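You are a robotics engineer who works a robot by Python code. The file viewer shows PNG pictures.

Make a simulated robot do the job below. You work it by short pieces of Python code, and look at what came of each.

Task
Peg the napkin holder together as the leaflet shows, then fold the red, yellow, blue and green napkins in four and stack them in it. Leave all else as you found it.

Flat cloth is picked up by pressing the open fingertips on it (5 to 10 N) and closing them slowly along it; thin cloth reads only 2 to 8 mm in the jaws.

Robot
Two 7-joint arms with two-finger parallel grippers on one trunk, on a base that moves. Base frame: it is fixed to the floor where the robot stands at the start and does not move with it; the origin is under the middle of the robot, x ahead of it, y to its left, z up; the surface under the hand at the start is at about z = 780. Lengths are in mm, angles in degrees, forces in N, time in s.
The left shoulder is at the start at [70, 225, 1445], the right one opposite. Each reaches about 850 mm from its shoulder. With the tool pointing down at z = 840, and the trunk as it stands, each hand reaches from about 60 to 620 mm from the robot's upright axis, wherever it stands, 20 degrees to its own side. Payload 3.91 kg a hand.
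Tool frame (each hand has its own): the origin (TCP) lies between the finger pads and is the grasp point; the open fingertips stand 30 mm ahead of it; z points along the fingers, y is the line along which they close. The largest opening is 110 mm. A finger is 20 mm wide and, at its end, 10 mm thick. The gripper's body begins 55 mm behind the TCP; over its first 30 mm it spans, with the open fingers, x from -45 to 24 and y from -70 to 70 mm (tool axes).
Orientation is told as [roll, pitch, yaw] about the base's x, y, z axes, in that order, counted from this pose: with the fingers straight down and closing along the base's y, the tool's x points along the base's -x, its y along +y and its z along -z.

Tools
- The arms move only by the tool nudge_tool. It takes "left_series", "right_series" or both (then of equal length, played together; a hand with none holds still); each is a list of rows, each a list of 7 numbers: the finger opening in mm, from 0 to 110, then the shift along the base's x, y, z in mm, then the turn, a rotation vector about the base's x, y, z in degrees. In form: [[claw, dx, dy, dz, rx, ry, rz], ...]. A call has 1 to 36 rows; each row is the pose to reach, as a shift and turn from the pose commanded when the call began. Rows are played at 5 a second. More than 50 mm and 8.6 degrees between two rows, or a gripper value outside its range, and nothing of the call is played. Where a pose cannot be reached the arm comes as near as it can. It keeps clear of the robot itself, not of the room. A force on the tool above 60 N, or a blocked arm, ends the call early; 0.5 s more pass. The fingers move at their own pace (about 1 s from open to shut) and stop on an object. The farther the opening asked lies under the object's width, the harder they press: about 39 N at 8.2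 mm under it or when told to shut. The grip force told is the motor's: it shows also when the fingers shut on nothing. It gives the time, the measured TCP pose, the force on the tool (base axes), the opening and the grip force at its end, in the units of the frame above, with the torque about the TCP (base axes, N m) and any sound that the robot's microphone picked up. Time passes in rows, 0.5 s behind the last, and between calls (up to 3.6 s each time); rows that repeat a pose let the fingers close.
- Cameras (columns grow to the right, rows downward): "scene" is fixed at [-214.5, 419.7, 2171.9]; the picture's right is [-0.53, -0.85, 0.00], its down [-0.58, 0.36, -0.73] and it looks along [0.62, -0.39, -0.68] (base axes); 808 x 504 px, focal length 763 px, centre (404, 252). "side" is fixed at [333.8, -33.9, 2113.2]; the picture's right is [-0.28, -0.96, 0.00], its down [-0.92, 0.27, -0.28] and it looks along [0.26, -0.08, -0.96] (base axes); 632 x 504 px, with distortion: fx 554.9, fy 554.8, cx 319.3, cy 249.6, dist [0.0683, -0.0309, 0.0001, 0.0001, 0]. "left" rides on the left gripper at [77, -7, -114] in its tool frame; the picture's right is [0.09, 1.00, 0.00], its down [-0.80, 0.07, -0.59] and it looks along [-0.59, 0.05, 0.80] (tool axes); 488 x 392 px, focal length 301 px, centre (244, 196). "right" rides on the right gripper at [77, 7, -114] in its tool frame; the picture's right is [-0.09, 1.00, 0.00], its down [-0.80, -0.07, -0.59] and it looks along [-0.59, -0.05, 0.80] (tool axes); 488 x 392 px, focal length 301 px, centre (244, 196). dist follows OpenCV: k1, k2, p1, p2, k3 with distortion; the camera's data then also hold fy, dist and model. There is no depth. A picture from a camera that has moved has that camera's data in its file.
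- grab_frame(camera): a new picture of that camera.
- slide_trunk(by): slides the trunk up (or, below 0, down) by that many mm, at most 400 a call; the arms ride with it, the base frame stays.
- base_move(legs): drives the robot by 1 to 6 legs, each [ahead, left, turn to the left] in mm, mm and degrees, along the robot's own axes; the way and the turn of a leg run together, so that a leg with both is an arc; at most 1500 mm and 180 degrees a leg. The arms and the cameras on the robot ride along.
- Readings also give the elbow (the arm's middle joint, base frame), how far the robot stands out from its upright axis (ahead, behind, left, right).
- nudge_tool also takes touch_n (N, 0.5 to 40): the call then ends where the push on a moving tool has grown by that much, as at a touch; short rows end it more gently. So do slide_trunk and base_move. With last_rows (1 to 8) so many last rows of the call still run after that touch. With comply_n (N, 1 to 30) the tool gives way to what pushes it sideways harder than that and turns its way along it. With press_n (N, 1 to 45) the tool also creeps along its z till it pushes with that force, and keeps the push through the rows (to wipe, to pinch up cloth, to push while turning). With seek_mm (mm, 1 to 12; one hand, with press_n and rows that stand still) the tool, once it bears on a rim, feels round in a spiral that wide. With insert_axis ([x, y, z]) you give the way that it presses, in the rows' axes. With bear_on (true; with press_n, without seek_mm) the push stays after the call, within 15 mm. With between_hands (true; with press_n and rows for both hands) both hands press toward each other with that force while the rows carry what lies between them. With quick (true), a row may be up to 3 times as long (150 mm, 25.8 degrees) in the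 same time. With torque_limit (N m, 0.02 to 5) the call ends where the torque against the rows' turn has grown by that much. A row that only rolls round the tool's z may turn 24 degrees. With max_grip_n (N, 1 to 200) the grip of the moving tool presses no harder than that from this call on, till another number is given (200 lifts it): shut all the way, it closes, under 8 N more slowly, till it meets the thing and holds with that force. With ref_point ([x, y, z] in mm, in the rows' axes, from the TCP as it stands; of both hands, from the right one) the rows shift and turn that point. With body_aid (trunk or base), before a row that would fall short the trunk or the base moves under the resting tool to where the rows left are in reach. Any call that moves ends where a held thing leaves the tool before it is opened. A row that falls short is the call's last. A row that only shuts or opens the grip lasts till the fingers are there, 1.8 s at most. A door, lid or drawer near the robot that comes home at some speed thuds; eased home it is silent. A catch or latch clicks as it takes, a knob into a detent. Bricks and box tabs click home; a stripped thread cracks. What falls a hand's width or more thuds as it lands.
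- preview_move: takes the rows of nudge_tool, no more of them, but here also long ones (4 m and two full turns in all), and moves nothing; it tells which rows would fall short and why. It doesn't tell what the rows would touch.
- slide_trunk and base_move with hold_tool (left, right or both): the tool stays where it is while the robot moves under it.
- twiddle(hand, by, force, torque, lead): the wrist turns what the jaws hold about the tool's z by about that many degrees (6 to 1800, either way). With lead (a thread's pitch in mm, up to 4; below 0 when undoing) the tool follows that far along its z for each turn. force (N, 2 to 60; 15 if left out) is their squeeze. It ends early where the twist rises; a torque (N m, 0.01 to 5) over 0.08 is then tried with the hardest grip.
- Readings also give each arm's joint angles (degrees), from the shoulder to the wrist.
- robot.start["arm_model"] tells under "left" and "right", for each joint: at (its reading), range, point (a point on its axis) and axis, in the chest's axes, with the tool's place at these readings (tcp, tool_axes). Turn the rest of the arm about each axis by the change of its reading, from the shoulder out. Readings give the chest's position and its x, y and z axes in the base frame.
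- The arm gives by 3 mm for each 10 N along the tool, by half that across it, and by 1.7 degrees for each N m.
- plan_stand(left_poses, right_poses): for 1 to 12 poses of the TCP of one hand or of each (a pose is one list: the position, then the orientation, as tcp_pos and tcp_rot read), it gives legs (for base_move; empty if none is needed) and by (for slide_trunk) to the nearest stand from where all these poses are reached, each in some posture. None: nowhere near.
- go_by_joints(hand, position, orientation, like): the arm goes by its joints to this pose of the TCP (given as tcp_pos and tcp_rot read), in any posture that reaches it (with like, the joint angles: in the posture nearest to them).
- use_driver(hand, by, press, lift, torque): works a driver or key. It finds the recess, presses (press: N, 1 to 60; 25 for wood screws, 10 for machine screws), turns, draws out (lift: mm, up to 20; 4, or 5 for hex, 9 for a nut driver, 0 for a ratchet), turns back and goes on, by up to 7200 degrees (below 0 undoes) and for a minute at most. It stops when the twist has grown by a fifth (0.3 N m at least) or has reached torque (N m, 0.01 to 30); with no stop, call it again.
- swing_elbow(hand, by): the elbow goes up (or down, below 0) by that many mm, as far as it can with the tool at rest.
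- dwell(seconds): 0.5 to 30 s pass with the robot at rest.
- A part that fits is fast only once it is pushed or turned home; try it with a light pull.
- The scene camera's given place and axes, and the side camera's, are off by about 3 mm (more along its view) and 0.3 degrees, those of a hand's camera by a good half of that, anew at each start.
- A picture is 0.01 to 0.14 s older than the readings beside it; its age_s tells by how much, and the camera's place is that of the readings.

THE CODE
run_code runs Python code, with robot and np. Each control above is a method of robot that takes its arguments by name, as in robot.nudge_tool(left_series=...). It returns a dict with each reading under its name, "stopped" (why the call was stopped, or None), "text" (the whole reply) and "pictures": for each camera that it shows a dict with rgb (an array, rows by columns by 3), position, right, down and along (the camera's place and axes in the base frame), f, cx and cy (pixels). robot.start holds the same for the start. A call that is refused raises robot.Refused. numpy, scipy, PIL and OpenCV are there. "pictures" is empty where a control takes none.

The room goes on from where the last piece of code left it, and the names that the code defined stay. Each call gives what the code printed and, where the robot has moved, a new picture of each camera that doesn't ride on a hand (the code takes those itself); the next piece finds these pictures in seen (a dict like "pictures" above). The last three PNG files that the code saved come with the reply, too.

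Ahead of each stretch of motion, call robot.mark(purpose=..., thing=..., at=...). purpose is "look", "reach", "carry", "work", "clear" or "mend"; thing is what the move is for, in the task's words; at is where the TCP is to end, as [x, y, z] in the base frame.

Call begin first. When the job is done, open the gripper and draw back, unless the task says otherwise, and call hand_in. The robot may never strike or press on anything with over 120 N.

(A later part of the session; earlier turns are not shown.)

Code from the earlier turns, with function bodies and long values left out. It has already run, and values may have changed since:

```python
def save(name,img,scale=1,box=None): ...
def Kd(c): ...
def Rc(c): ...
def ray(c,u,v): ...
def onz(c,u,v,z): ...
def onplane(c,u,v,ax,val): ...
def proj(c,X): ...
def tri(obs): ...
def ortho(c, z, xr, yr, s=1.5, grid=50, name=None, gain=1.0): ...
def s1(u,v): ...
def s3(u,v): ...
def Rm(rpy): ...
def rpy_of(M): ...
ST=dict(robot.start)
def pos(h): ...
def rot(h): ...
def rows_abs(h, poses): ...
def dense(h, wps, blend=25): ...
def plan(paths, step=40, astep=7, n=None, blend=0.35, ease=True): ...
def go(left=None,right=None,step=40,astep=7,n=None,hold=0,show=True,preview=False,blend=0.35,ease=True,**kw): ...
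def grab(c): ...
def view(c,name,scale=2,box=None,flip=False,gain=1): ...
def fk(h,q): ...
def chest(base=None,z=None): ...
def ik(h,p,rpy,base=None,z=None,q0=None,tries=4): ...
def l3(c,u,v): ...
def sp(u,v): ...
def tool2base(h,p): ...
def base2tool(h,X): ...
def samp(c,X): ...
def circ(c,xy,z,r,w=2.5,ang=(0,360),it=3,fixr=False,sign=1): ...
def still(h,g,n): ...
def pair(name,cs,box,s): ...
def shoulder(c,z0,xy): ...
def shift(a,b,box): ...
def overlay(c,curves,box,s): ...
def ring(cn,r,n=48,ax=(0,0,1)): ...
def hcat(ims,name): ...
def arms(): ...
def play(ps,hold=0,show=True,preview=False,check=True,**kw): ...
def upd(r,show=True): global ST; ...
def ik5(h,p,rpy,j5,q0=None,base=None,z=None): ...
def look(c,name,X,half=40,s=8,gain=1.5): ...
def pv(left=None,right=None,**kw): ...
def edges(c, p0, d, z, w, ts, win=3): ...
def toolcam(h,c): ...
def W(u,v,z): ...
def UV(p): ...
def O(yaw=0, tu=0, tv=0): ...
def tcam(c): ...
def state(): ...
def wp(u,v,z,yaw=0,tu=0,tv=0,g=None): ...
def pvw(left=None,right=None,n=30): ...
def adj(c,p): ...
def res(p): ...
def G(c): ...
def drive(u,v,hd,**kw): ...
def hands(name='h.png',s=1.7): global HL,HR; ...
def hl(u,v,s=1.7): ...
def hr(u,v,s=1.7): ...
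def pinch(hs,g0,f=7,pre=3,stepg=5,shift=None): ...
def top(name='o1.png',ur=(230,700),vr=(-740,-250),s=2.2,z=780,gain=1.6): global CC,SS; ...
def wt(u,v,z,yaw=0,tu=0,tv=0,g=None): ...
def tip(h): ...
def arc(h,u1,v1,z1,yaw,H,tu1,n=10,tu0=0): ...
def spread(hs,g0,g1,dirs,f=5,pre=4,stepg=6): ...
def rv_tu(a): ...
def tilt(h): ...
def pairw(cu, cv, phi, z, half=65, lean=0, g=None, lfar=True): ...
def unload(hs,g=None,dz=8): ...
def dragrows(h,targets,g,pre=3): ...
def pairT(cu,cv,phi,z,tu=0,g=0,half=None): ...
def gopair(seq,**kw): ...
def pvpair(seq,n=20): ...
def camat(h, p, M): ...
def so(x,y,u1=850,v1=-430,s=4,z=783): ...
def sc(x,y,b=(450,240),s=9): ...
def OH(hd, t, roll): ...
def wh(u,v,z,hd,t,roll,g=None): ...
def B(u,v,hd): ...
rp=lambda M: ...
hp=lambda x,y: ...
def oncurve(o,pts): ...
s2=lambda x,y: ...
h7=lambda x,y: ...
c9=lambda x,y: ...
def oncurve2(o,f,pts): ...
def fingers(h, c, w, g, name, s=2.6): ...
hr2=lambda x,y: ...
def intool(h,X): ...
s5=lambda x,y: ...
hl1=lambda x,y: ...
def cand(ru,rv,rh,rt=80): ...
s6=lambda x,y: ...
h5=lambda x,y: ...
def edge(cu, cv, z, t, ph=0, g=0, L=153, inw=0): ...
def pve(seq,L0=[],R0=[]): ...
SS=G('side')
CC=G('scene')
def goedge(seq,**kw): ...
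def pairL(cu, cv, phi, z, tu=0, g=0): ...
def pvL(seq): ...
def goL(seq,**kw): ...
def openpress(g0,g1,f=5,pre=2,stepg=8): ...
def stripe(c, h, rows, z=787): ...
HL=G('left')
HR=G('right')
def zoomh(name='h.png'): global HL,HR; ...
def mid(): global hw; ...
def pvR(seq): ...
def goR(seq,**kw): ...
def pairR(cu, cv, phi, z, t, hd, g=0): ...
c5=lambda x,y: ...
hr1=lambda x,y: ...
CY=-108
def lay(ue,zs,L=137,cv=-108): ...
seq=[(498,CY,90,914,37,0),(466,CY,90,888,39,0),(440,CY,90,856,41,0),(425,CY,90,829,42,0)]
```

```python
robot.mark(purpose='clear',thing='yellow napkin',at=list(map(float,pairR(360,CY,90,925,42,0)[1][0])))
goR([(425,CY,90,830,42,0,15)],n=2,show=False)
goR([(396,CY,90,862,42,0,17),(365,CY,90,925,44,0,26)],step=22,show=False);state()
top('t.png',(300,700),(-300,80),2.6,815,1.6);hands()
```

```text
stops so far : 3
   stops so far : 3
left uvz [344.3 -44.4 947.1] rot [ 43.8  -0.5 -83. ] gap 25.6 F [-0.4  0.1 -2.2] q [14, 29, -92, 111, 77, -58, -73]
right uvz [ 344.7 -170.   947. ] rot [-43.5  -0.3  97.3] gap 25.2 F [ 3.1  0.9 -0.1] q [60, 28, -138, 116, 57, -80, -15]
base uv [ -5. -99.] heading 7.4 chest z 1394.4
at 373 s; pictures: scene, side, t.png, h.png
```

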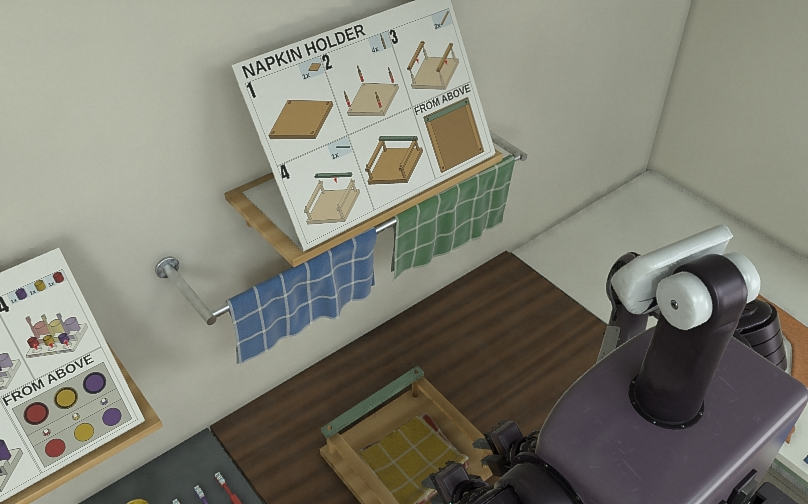

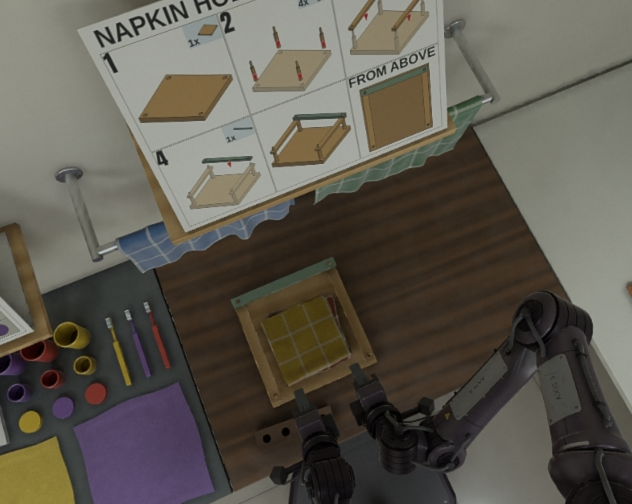

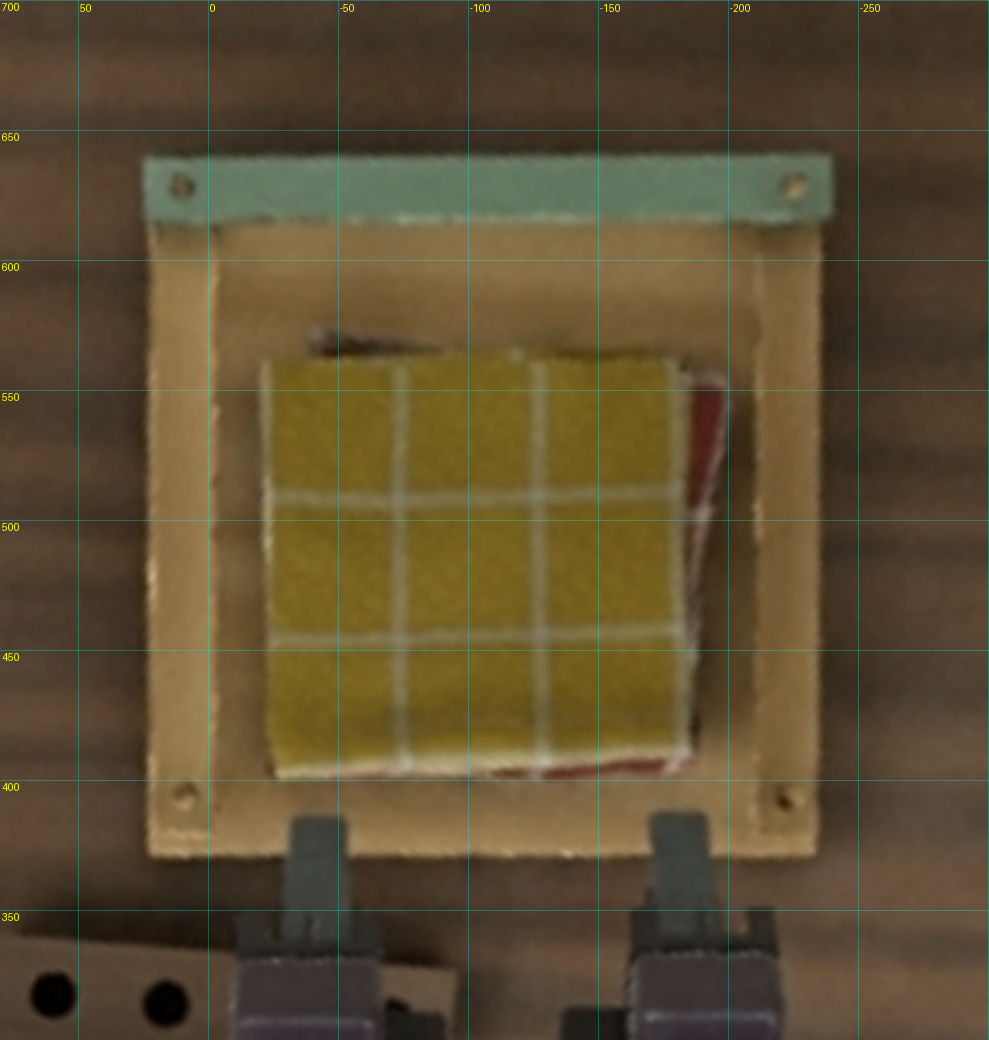

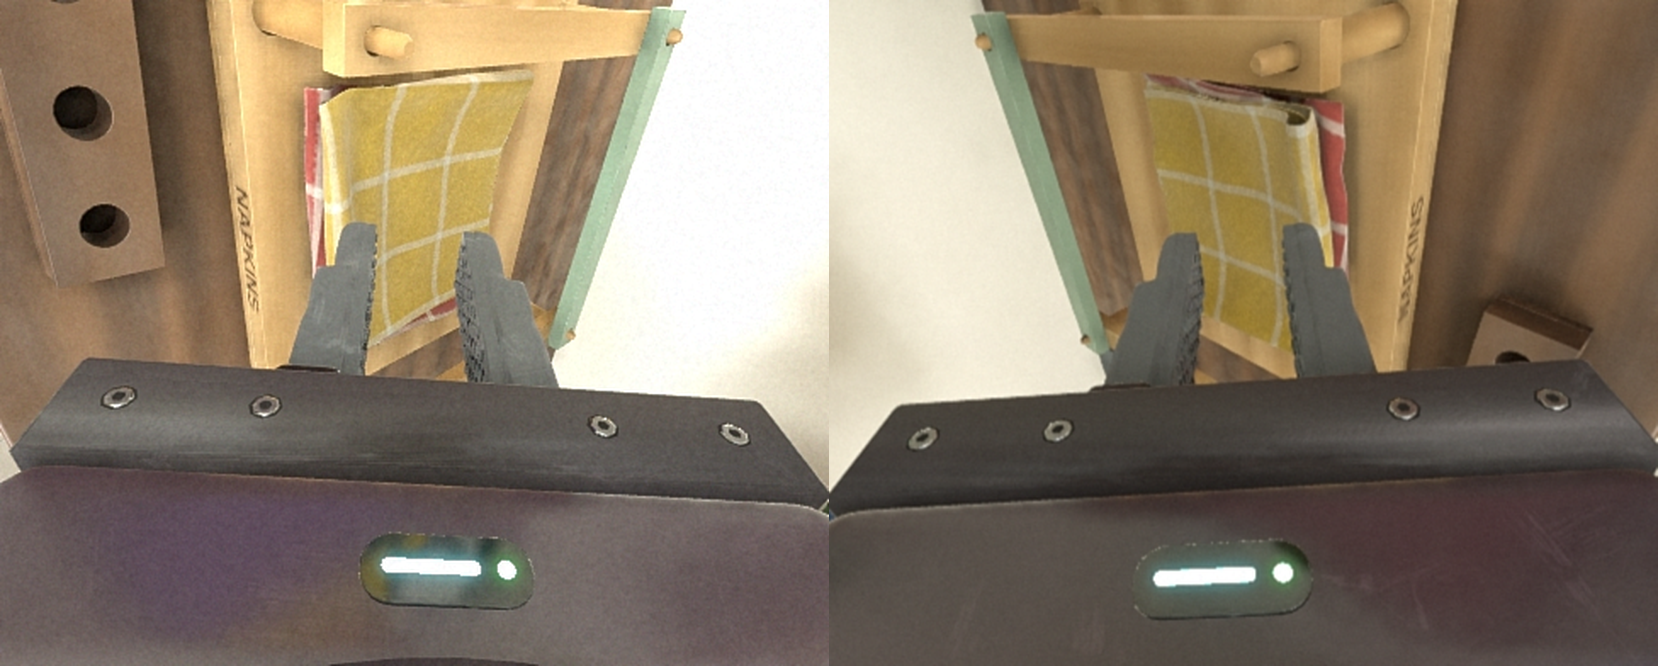

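```python
view(CC,'s.png',9,(220,220,400,375),gain=1.3);view(SS,'t.png',7,(105,185,335,285),gain=2)
```

```text
at 373 s; pictures: s.png, t.png
```

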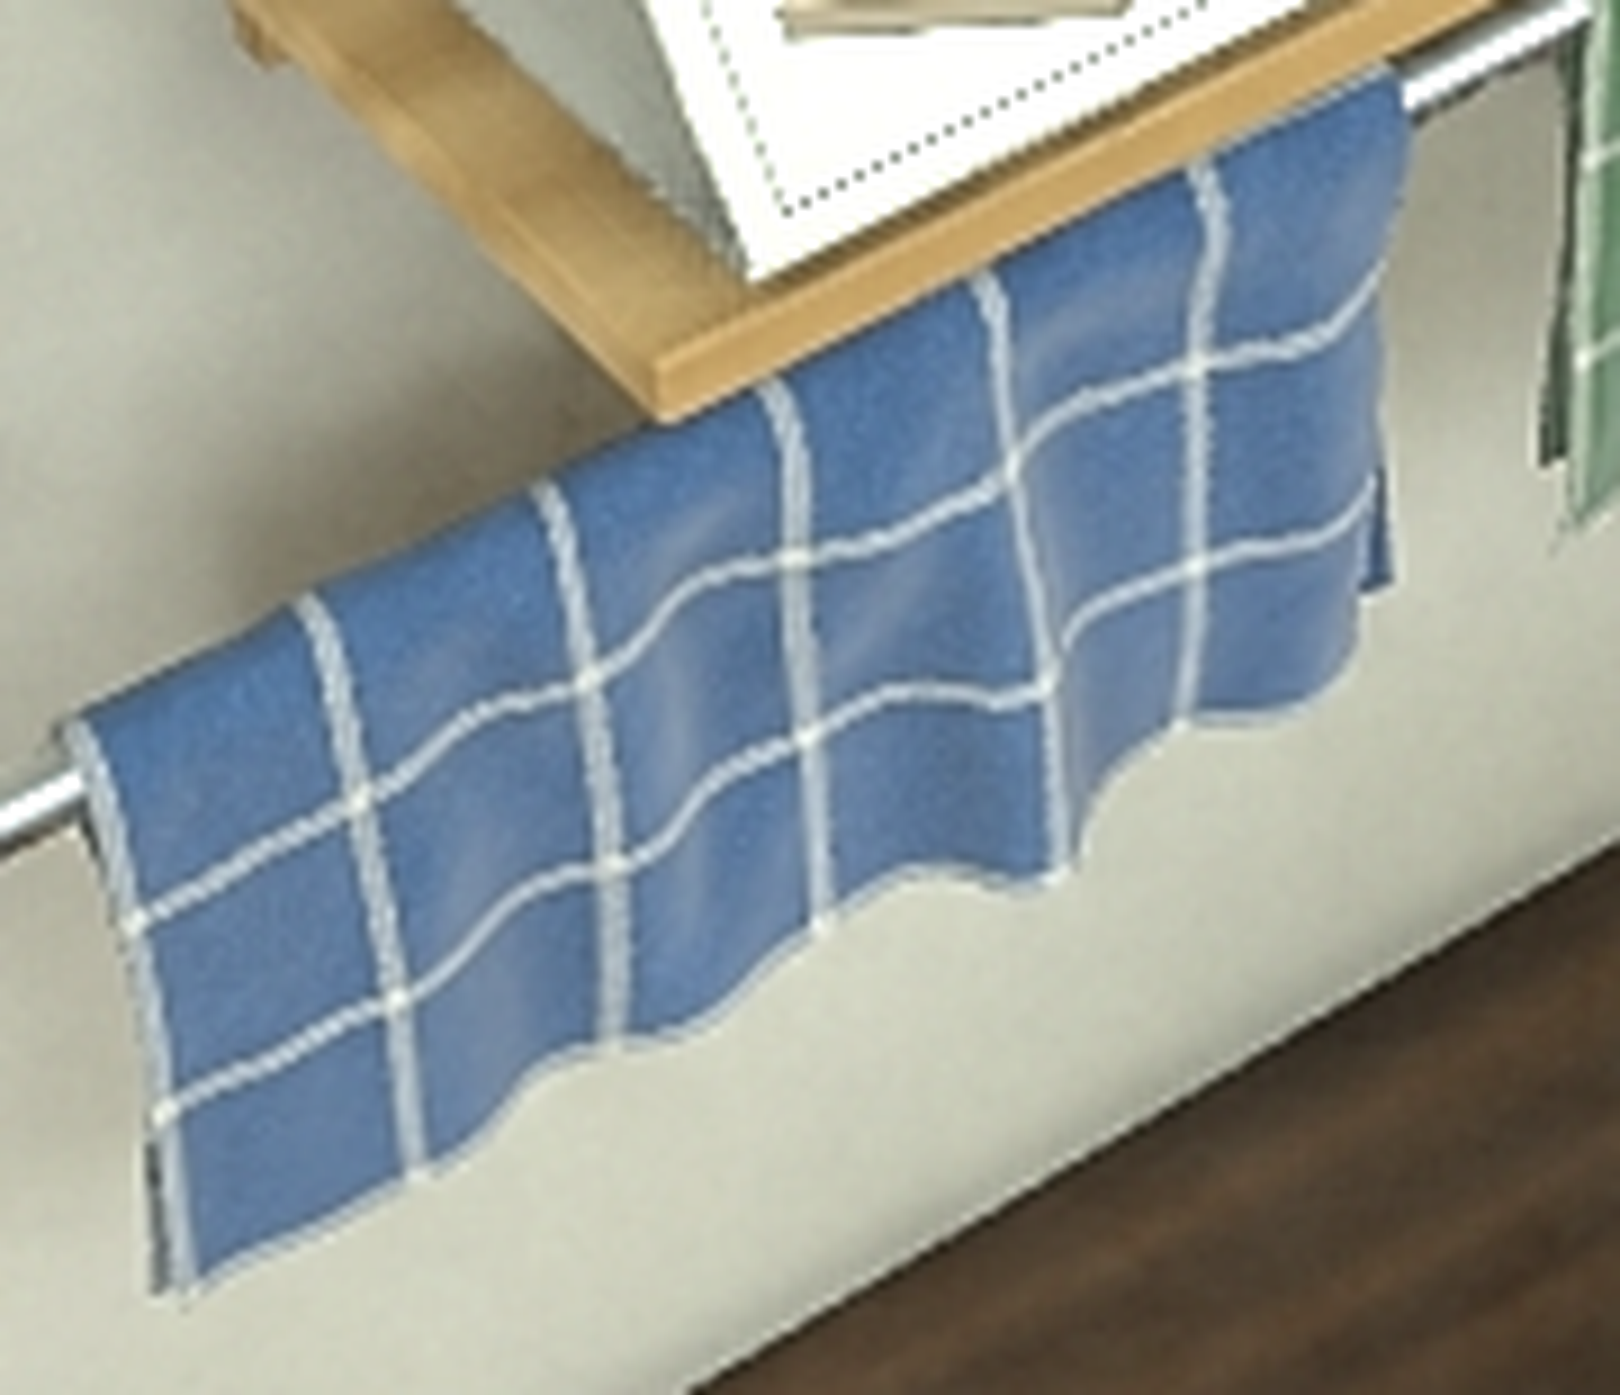

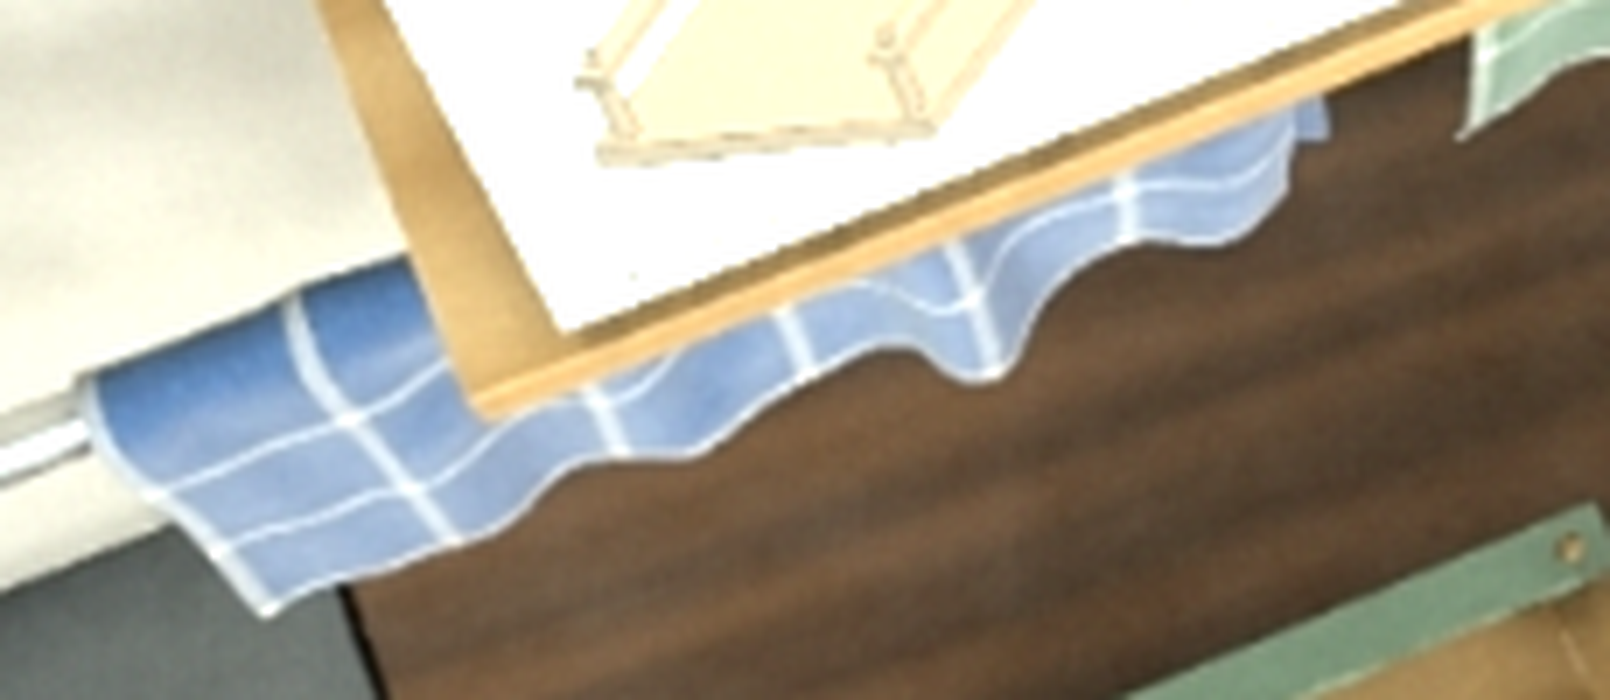

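```python
c9=lambda x,y:(CC,220+x/9,220+y/9);s7=lambda x,y:(SS,105+x/7,185+y/7)
print('FL',tri([c9(182,1303),s7(266,620)]))
print('L1',tri([c9(420,1185),s7(455,545)]))
print('FR',tri([c9(1358,645),s7(1288,190)]))
print('R1',tri([c9(1182,728),s7(1130,243)]),'bulge',tri([c9(1285,722),s7(1215,247)]))
print('BR',tri([c9(1394,585),s7(1329,137)]))
for u in(690,700,710):print('BL?',onplane(CC,220+150/9,220+1296/9,np.array([u,0,0.]),np.array([1.,0,0])) if True else 0)
print('rail',tri([c9(75,795),s7(85,435)]))
print('green FL',tri([c9(1565,545),s7(1458,140)]))
```

```text
FL (array([ 676.2,  132.6, 1115. ]), [0.5, 0.5])
L1 (array([ 676.2,   80.6, 1112.3]), [0.6, 0.6])
FR (array([ 685.9, -160. , 1103.4]), [0.5, 0.5])
R1 (array([ 687.7, -114.4, 1106. ]), [0.3, 0.3]) bulge (array([ 679.4, -135.5, 1100.7]), [0.5, 0.5])
BR (array([ 695.3, -176.5, 1104.1]), [0.2, 0.2])
Traceback (most recent call last):
  File "code156", line 7, in <module>
    for u in(690,700,710):print('BL?',onplane(CC,220+150/9,220+1296/9,np.array([u,0,0.]),np.array([1.,0,0])) if True else 0)
                                      ~~~~~~~^^^^^^^^^^^^^^^^^^^^^^^^^^^^^^^^^^^^^^^^^^^^^^^^^^^^^^^^^^^^^^^
  File "code3", line 16, in onplane
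    o,r=ray(c,u,v); return o+r*(val-o[ax])/r[ax]
                                    ~^^^^
IndexError: arrays used as indices must be of integer (or boolean) type
at 373 s; pictures: none, as the robot has not moved
```

```python
for u in(690,700,710):print('BL?',onplane(CC,220+150/9,220+1296/9,0,u))
print('green FL',tri([c9(1565,545),s7(1458,140)]))
def rail_w(t,pl,pr,hl_=0,hr_=0,g=30):
    Lw=[wh(470,20,990,hl_,75,-90,g),wh(pl[0]-60,pl[1]-15,pl[2]-70,hl_,t-15,-90,g),wh(pl[0]-5,pl[1],pl[2]-45,hl_,t,-90,g)]
    Rw=[wh(470,-165,990,hr_,75,90,g),wh(pr[0]-60,pr[1]-3,pr[2]-70,hr_,t-15,90,g),wh(pr[0]-5,pr[1],pr[2]-45,hr_,t,90,g)]
    return Lw,Rw,wh(*pl,hl_,t,-90,g),wh(*pr,hr_,t,90,g)
for t in(120,130,138):
    Lw,Rw,fl,fr=rail_w(t,(675,122,1136),(681,-148,1125),0,8);print(t,pvw(Lw+[fl],Rw+[fr],36)[:260])
```

```text
BL? [ 690.          133.95247871 1105.04906566]
BL? [ 700.          130.33402727 1092.50512687]
BL? [ 710.          126.71557584 1079.96118808]
green FL (array([ 677.4, -208.6, 1110.9]), [0.7, 0.7])
120 right hand would fall short: row 4, 5, 6, 7, 8, 9, 10, 11 (row 4: joint 3, 5 at its end (1 is at the shoulder); short by 5.0 mm and 2.0 degrees; another posture of the arm reaches the last pose; with body_aid the robot looks for a place from which the rows are
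130 right hand would fall short: row 4, 5, 6, 7, 8, 9, 10, 30, 31, 32, 33, 34, 35, 36 (row 4: joint 3, 5 at its end (1 is at the shoulder); short by 8.0 mm and 3.0 degrees; the last pose is in reach with the trunk moved by -50.0 mm; with body_aid the robot looks f
138 right hand would fall short: row 4, 5, 6, 7, 8, 9, 10, 29, 30, 31, 32, 33, 34, 35, 36 (row 4: joint 3, 5 at its end (1 is at the shoulder); short by 8.0 mm and 3.0 degrees; another posture of the arm reaches the last pose; with body_aid the robot looks for a p
at 373 s; pictures: scene, side
```

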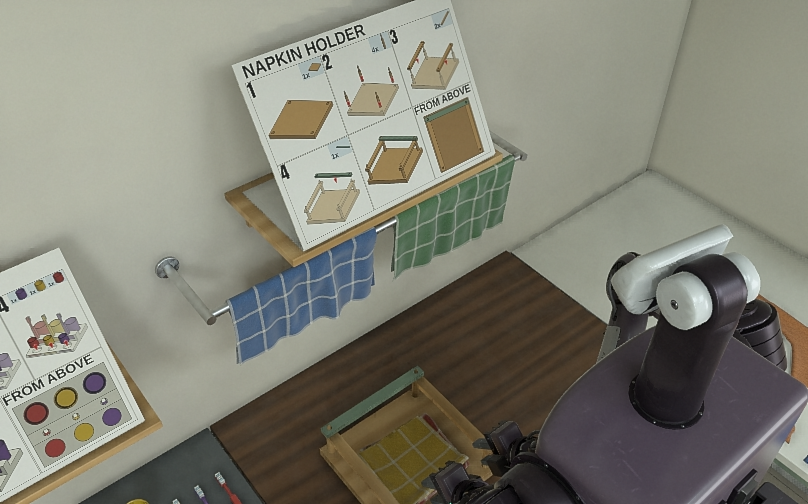

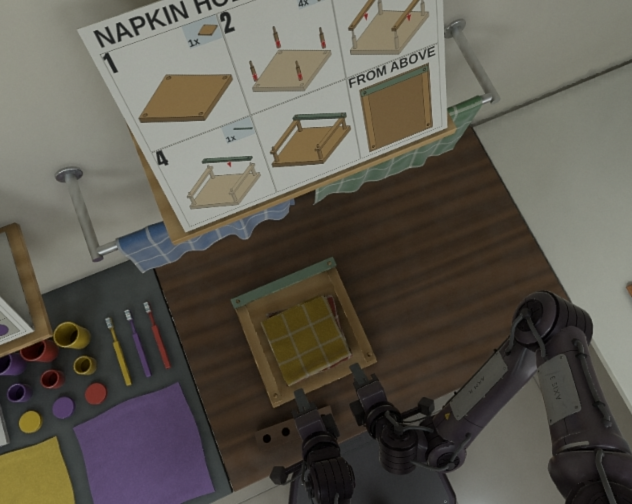

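```python
def rail_w(t,pl,pr,hl_=0,hr_=0,g=30):
    Lw=[wh(480,20,965,hl_,48,-90,g),wh(585,85,1015,hl_,80,-90,g),wh(pl[0]-12,pl[1],pl[2]-50,hl_,t,-90,g)]
    Rw=[wh(480,-168,965,hr_,48,90,g),wh(585,-158,1010,hr_,80,90,g),wh(pr[0]-12,pr[1],pr[2]-50,hr_,t,90,g)]
    return Lw,Rw,wh(*pl,hl_,t,-90,g),wh(*pr,hr_,t,90,g)
for t,hr_ in[(122,0),(126,0),(130,0),(126,-15),(130,-15),(135,-15)]:
    Lw,Rw,fl,fr=rail_w(t,(675,122,1136),(681,-148,1125),0,hr_);print(t,hr_,pvw(Lw+[fl],Rw+[fr],36)[:200])
```

```text
122 0 right hand would fall short: row 33, 34 (row 33: joint 3, 4 at its end (1 is at the shoulder); short by 9.0 mm and 3.0 degrees; another posture of the arm reaches the last pose; with body_aid the robo
126 0 right hand would fall short: row 32, 33, 34, 35, 36 (row 32: joint 3, 4 at its end (1 is at the shoulder); short by 9.0 mm and 4.0 degrees; the last pose is in reach with the trunk moved by -50.0 mm; 
130 0 right hand would fall short: row 29, 30, 31, 32, 33, 34, 35, 36 (row 29: joint 5 at its end (1 is at the shoulder); short by 3.0 mm and 2.0 degrees; the last pose is in reach with the trunk moved by -
126 -15 right hand would fall short: row 31, 32, 33, 34, 35, 36 (row 31: joint 3 at its end (1 is at the shoulder); short by 8.0 mm and 3.0 degrees; the last pose is in reach with the trunk moved by -50.0 mm;
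130 -15 right hand would fall short: row 30, 31, 32, 33, 34, 35, 36 (row 30: joint 3 at its end (1 is at the shoulder); short by 7.0 mm and 3.0 degrees; the last pose is in reach with the trunk moved by -100.
135 -15 right hand would fall short: row 29, 30, 31, 32, 33, 34, 35, 36 (row 29: joint 3 at its end (1 is at the shoulder); short by 8.0 mm and 4.0 degrees; the last pose is in reach with the trunk moved by -
at 373 s; pictures: scene, side
```

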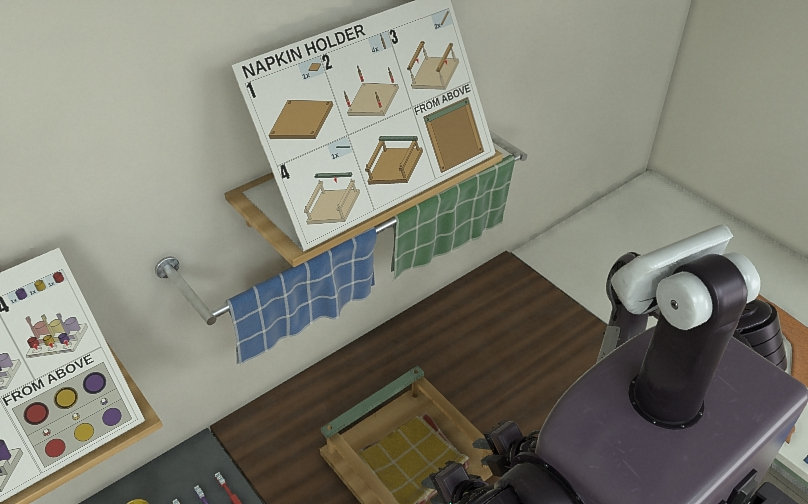

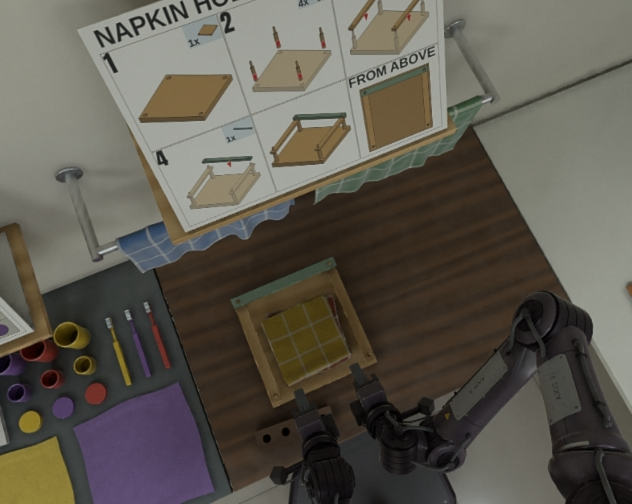

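```python
Lw,Rw,fl,fr=rail_w(130,(675,122,1136),(681,-148,1125),0,0)
robot.mark(purpose='reach',thing='blue napkin',at=list(map(float,fr[0])))
go(left=Lw[:2],right=Rw[:2],show=False)
r=upd(robot.slide_trunk(by=-120,hold_tool='both'),show=False);print(r['stopped']);state()
for t,hr_ in[(128,0),(132,0),(136,0),(132,-15)]:
    Lw,Rw,fl,fr=rail_w(t,(675,122,1136),(681,-148,1125),0,hr_);print(t,hr_,pvw(Lw[2:]+[fl],Rw[2:]+[fr],24)[:200])
print(ST['left_elbow'],ST['right_elbow']);hands()
```

```text
stops so far : 3
   stops so far : 3
None
left uvz [ 556.2   84.9 1020.3] rot [ 80.    0.3 -83.1] gap 29.6 F [-0.4  2.3 -1.1] q [25, 51, -68, 116, 50, -40, -55]
right uvz [ 556.1 -159.  1015.3] rot [-80.2   0.1  96.9] gap 29.2 F [ 2.9 -1.   2.6] q [68, 26, -122, 103, 85, -66, -52]
base uv [ -5. -99.] heading 7.4 chest z 1275.3
128 0 every row is in reach
132 0 every row is in reach
136 0 every row is in reach
132 -15 right hand would fall short: row 20, 21, 22, 23 (row 20: the arm would meet the robot's body; short by 6.0 mm and 3.0 degrees; another posture of the arm reaches the last pose; with body_aid the robot
[113.0, 365.0, 1096.0] [374.0, -393.0, 1162.0]
at 378 s; pictures: scene, side, h.png
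```

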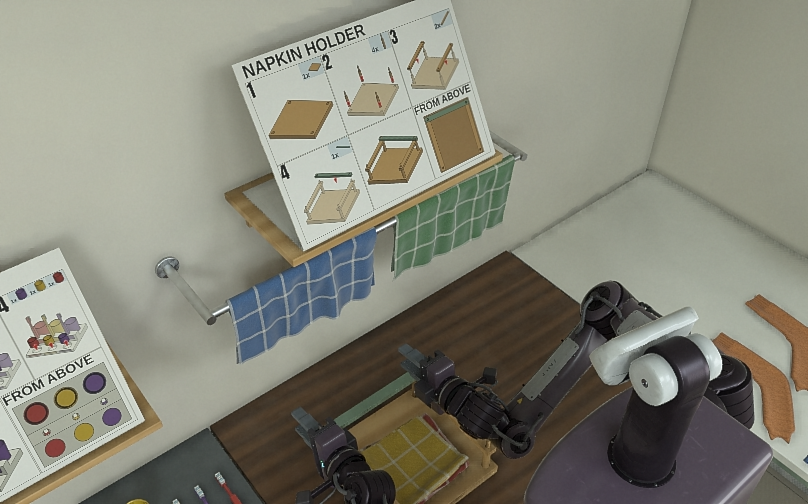

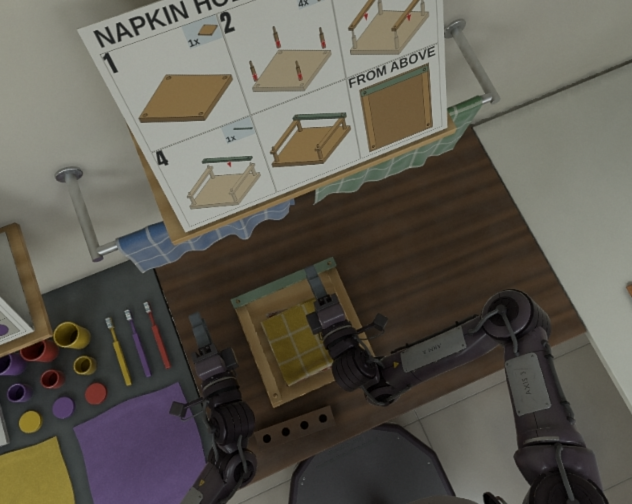

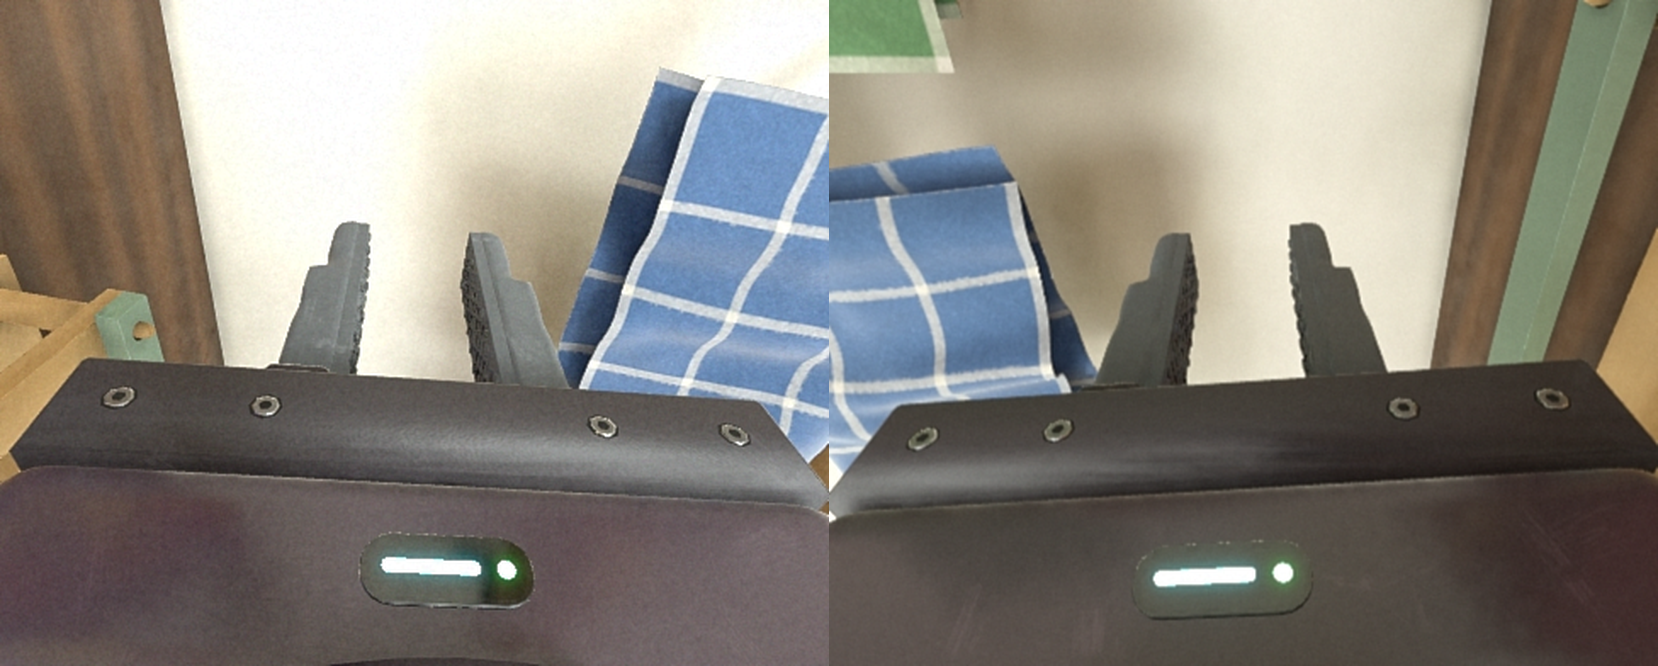

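```python
print('FL',tri([c9(182,1303),s7(266,620),hl1(709,75)]),'BL',tri([c9(150,1296),hl1(661,68)]))
print('FR',tri([c9(1358,645),s7(1288,190),hr1(1016,182)]),'BR',tri([c9(1394,585),s7(1329,137),hr1(995,148)]))
print('R1',tri([c9(1182,728),s7(1130,243),hr1(1041,272)]),'bulge',tri([s7(1215,247),hr1(1029,228)]))
HL0,HR0=HL,HR
def joints(h,q=None):
    c,C=chest();a,Bm,pts=fk(h,np.array(ST[h+'_joint angles'] if q is None else q,float));return [UV(C@p+c).round(0).astype(int).tolist() for p in pts[3:]]
print(joints('right'),joints('left'))
for t,z,u in[(128,1125,681),(125,1100,645)]:
    w=wh(u,-148,z,0,t,90);r=ik('right',w[0],w[1],tries=1);print(r,joints('right',r[1]))
```

```text
FL (array([ 678.1,  133.2, 1111.7]), [1.5, 1.0, 1.5]) BL (array([ 696.1,  132.4, 1097.4]), [0.6, 0.6])
FR (array([ 688.3, -161.4, 1099. ]), [1.3, 1.3, 0.6]) BR (array([ 695.2, -176.3, 1104.3]), [0.2, 0.3, 0.3])
R1 (array([ 689.2, -114.9, 1102.8]), [1.1, 0.7, 0.6]) bulge (array([ 681.1, -138.8, 1097.8]), [2.9, 2.9])
[[325, -435, 1162], [327, -200, 1000], [366, -158, 1049], [420, -158, 1040]] [[158, 349, 1095], [303, 113, 1026], [366, 85, 1054], [420, 85, 1044]]
(0.1, [28, 2, -48, 66, 55, 25, -68], [259, -291, 1016]) [[222, -318, 1016], [436, -133, 971], [507, -145, 990], [551, -146, 1024]]
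(0.0, [20, 5, -48, 75, 54, 24, -73], [226, -308, 999]) [[185, -334, 998], [391, -140, 956], [463, -150, 971], [509, -150, 1002]]
at 378 s; pictures: none, as the robot has not moved
```

```python
Lw=[wh(612,110,1075,0,100,-90,30),wh(642,122,1108,0,120,-90,30)]
Rw=[wh(612,-160,1075,6,100,90,30),wh(645,-159,1100,12,118,90,30)]
robot.mark(purpose='reach',thing='blue napkin',at=list(map(float,Rw[-1][0])))
go(left=Lw,right=Rw,step=25,astep=6,show=False);state();print(joints('right'),joints('left'));hands()
```

```text
stops so far : 3
left uvz [ 615.4  122.4 1092.4] rot [ 1.2e+02 -1.0e-01 -8.3e+01] gap 29.6 F [-0.3  0.3 -2.4] q [30, 40, -68, 89, 67, 1, -49]
right uvz [ 617.8 -164.1 1085.8] rot [-118.2   -0.3  109.3] gap 29.2 F [ 3.5 -1.5  2.2] q [49, 27, -95, 82, 75, -10, -45]
base uv [ -5. -99.] heading 7.4 chest z 1275.0
[[277, -442, 1092], [395, -221, 954], [451, -199, 997], [499, -189, 1023]] [[193, 306, 1069], [383, 121, 962], [448, 122, 999], [496, 122, 1027]]
at 380 s; pictures: scene, side, h.png
```

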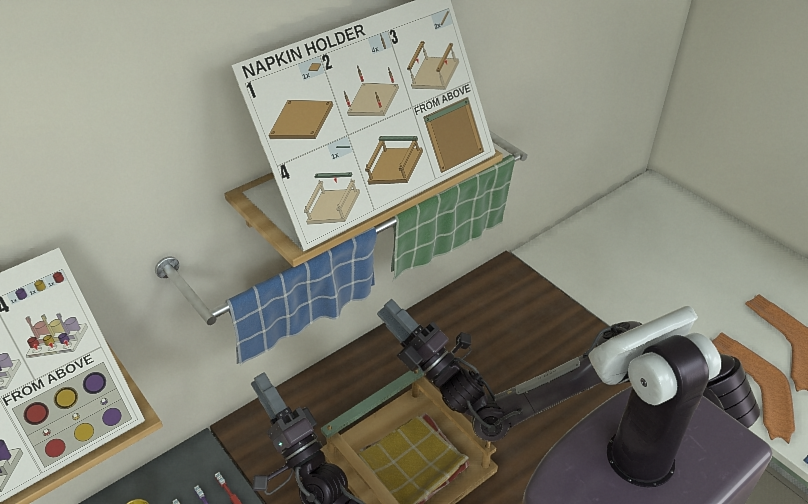

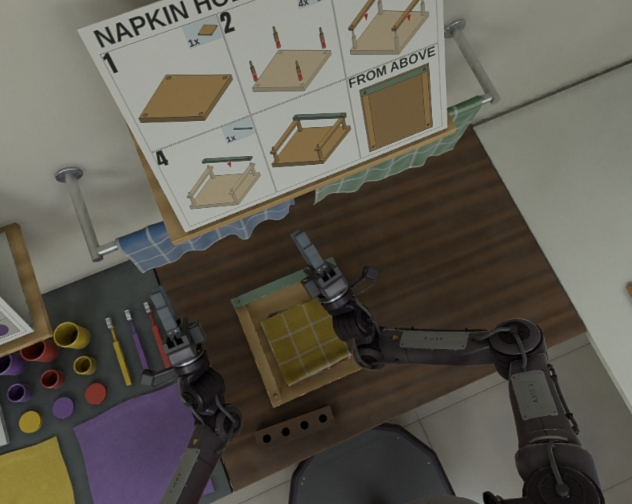

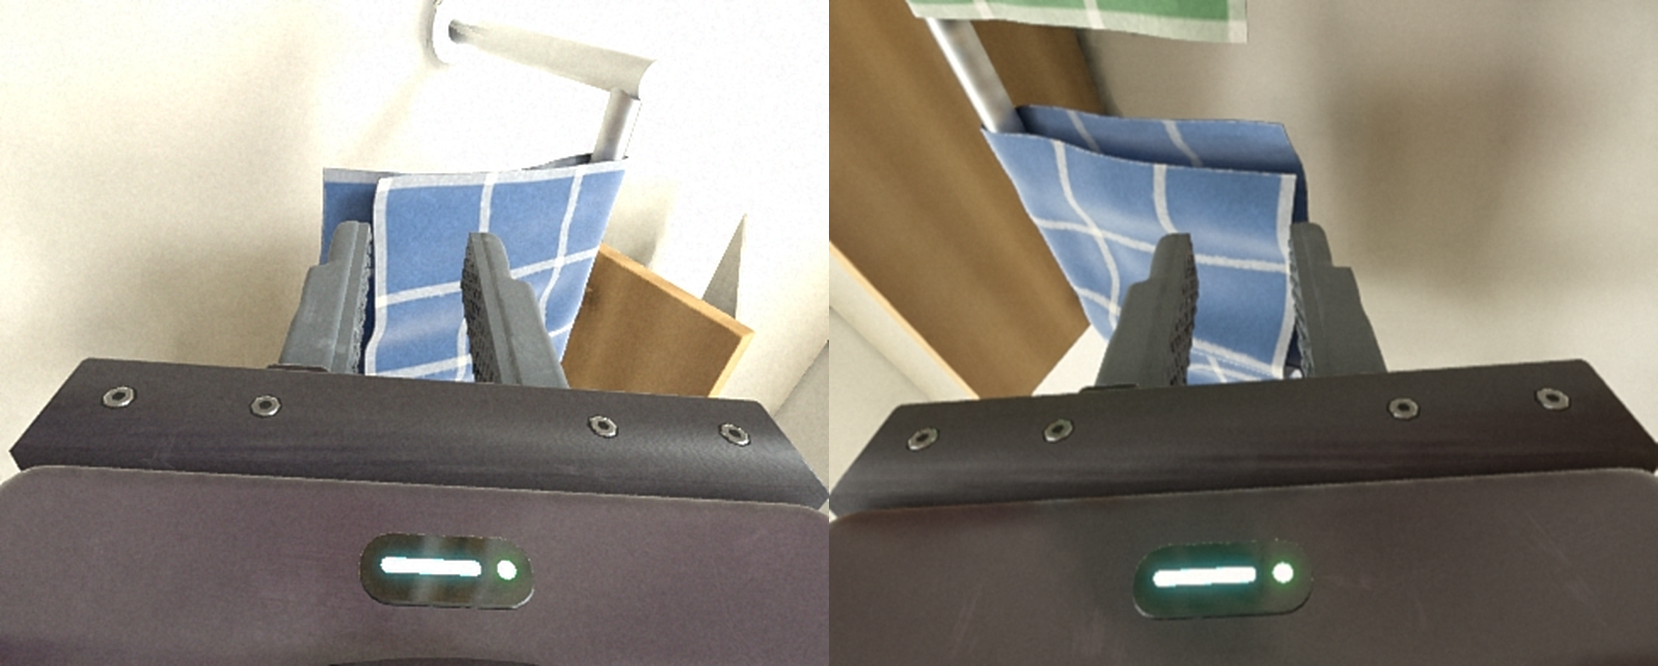

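```python
o0=lambda x,y:(HL0,x/1.7,y/1.7);r0=lambda x,y:(HR0,(x-829)/1.7,y/1.7)
print('FL',tri([o0(709,75),hl1(378,178),s7(266,620)]),'BL',tri([o0(661,68),hl1(323,168)]))
print('FR',tri([r0(1016,182),hr1(1296,175),s7(1288,190)]),'BR',tri([r0(995,148),hr1(1284,124),s7(1329,137)]))
print('FR',tri([r0(1016,182),hr1(1296,175)]),'R1',tri([r0(1041,272),hr1(1290,268)]),'L1',tri([o0(661,206),hl1(374,302)]))
print('B1',tri([r0(1033,243),hr1(1309,222)]))
view(HR,'h.png',7,(200,50,330,230))
```

```text
FL (array([ 677.4,  134.3, 1111.4]), [0.6, 1.2, 1.3]) BL (array([ 695.9,  133.4, 1098.1]), [1.0, 1.0])
FR (array([ 687.3, -161.4, 1098.8]), [0.7, 0.6, 0.7]) BR (array([ 694.9, -176.4, 1104.7]), [0.6, 0.5, 0.2])
FR (array([ 685. , -162.9, 1097.9]), [0.3, 0.3]) R1 (array([ 682.5, -119.1, 1102.7]), [2.8, 2.8]) L1 (array([ 678.8,   81.2, 1113.2]), [0.8, 0.8])
B1 (array([ 712.7, -120.9, 1108.4]), [0.4, 0.4])
at 380 s; pictures: h.png
```

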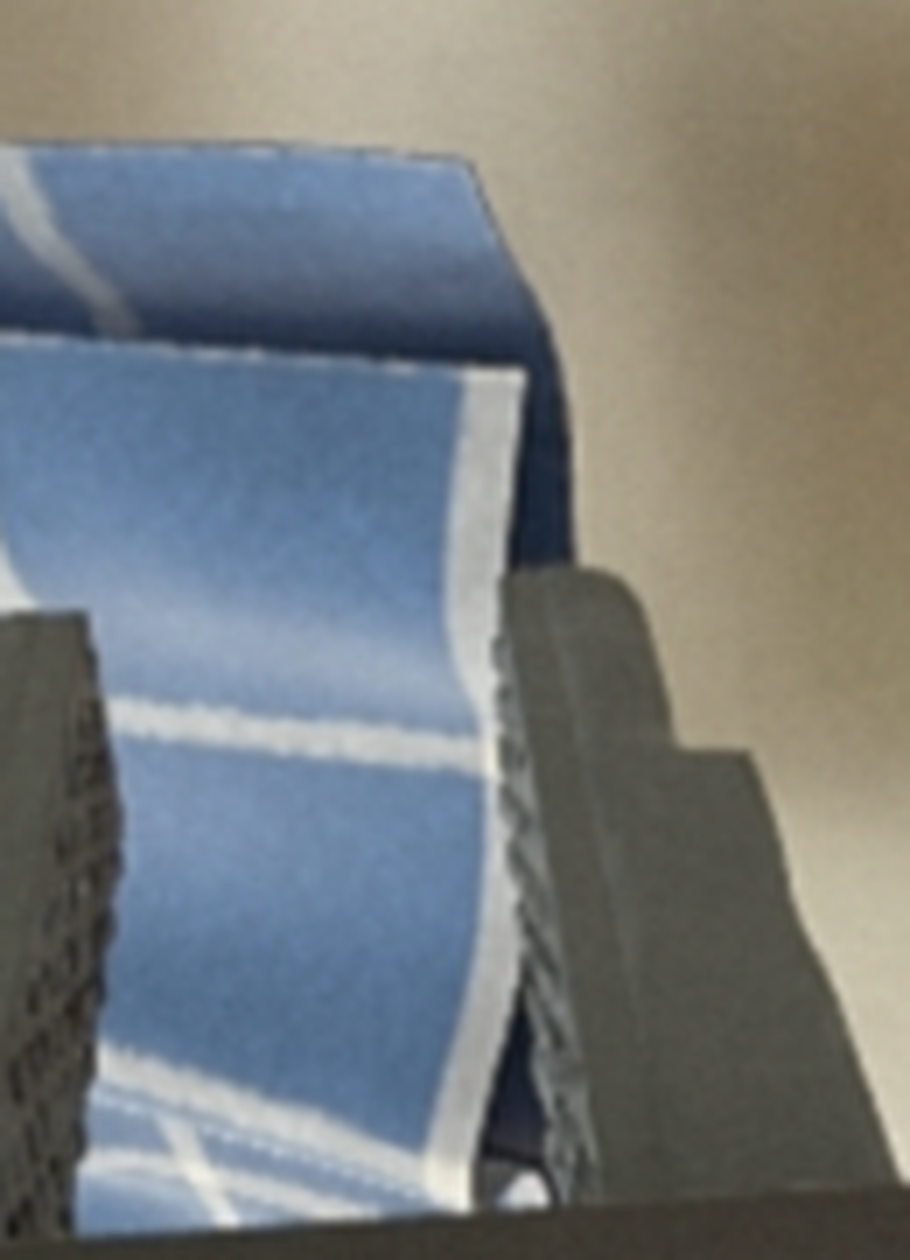

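```python
Lw=[wh(666,124,1112,0,123,-90,30),wh(679,124,1118,0,125,-90,30),wh(679,124,1136,0,128,-90,30)]
Rw=[wh(669,-155,1101,11,118,90,30),wh(684,-152,1105,10,119,90,30),wh(684,-152,1123,10,125,90,30)]
robot.mark(purpose='reach',thing='blue napkin',at=list(map(float,Rw[-1][0])))
go(left=Lw,right=Rw,step=10,astep=3,show=False);state();print(joints('right'));zoomh()
```

```text
stops so far : 3
left uvz [ 656.1  123.6 1117.6] rot [ 1.283e+02 -1.000e-01 -8.300e+01] gap 29.6 F [ 0.3  2.5 -3.3] q [36, 32, -65, 75, 68, 9, -44]
right uvz [ 660.8 -156.  1105.3] rot [-125.     0.2  106.7] gap 29.2 F [ 1.8 -0.3  0. ] q [48, 18, -88, 66, 74, -4, -42]
base uv [ -5. -99.] heading 7.4 chest z 1274.0
[[289, -396, 1081], [446, -196, 952], [504, -182, 997], [549, -174, 1029]]
at 382 s; pictures: scene, side, h.png
```

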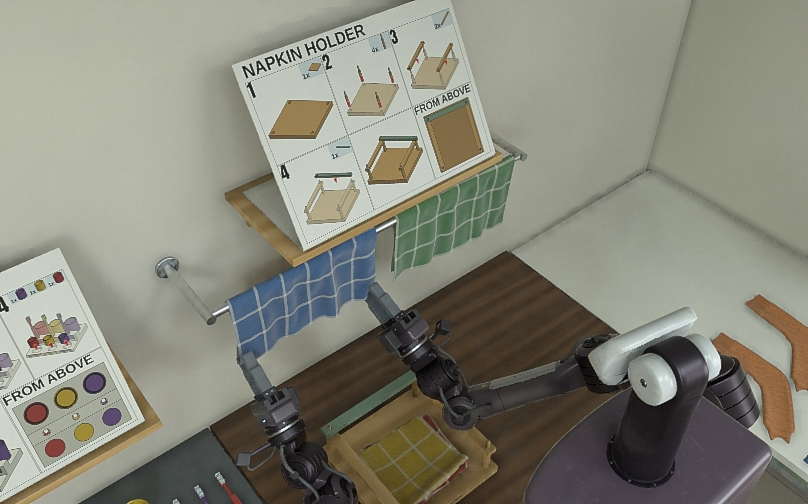

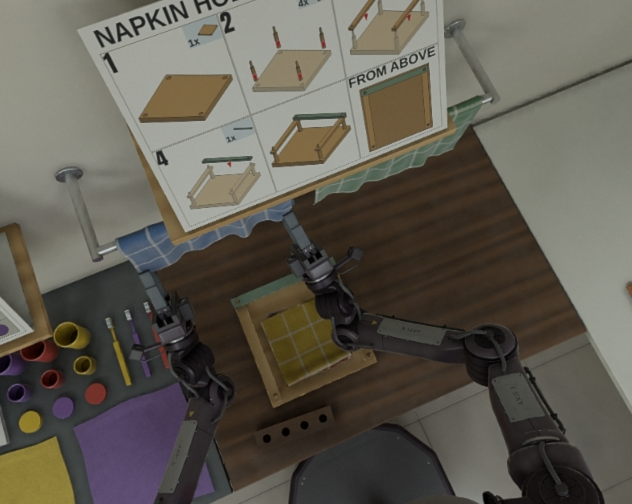

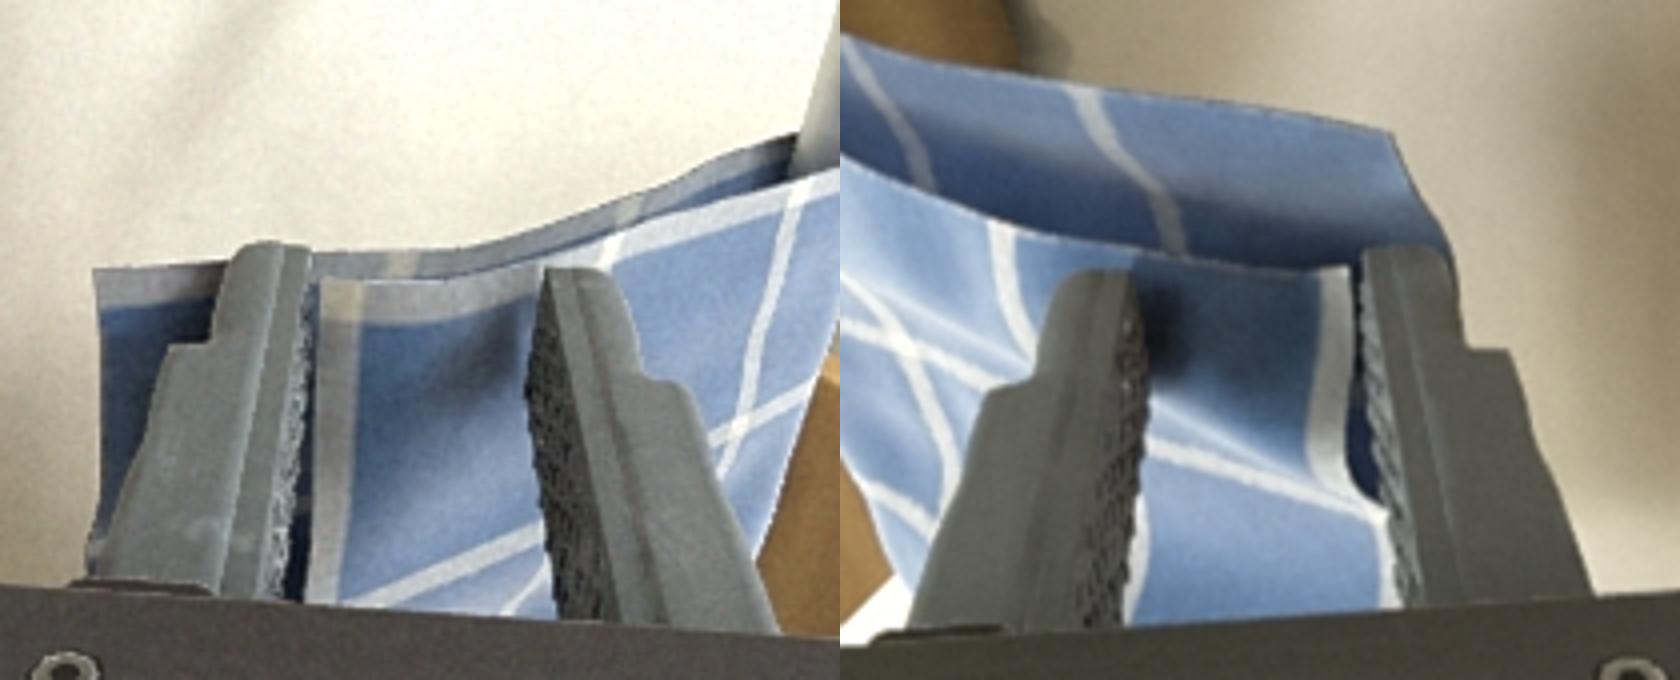

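```python
zl=lambda x,y:(140+x/4,70+y/4);zr=lambda x,y:(140+(x-840)/4,70+y/4)
for v in(132,134,136):X=onplane(HL,*zl(319,281),1,v);print(X.round(1),intool('left',X))
for v in(-160,-162,-164):X=onplane(HR,*zr(1349,266),1,v);print(X.round(1),intool('right',X))
SS=G('side');CC=G('scene');view(CC,'s.png',9,(220,250,400,390),gain=1.3);view(SS,'t.png',7,(105,185,335,300),gain=2)
```

```text
[ 683.5  132.  1123. ] [  8.4 -12.7  24.8]
[ 680.2  134.  1120.6] [ 10.4 -12.5  20.8]
[ 676.9  136.  1118.2] [ 12.4 -12.3  16.7]
[ 691.7 -160.  1110.2] [ 9.2 13.1 27.1]
[ 689.2 -162.  1108.4] [10.7 13.  23.9]
[ 686.8 -164.  1106.7] [12.3 12.8 20.6]
at 383 s; pictures: s.png, t.png
```

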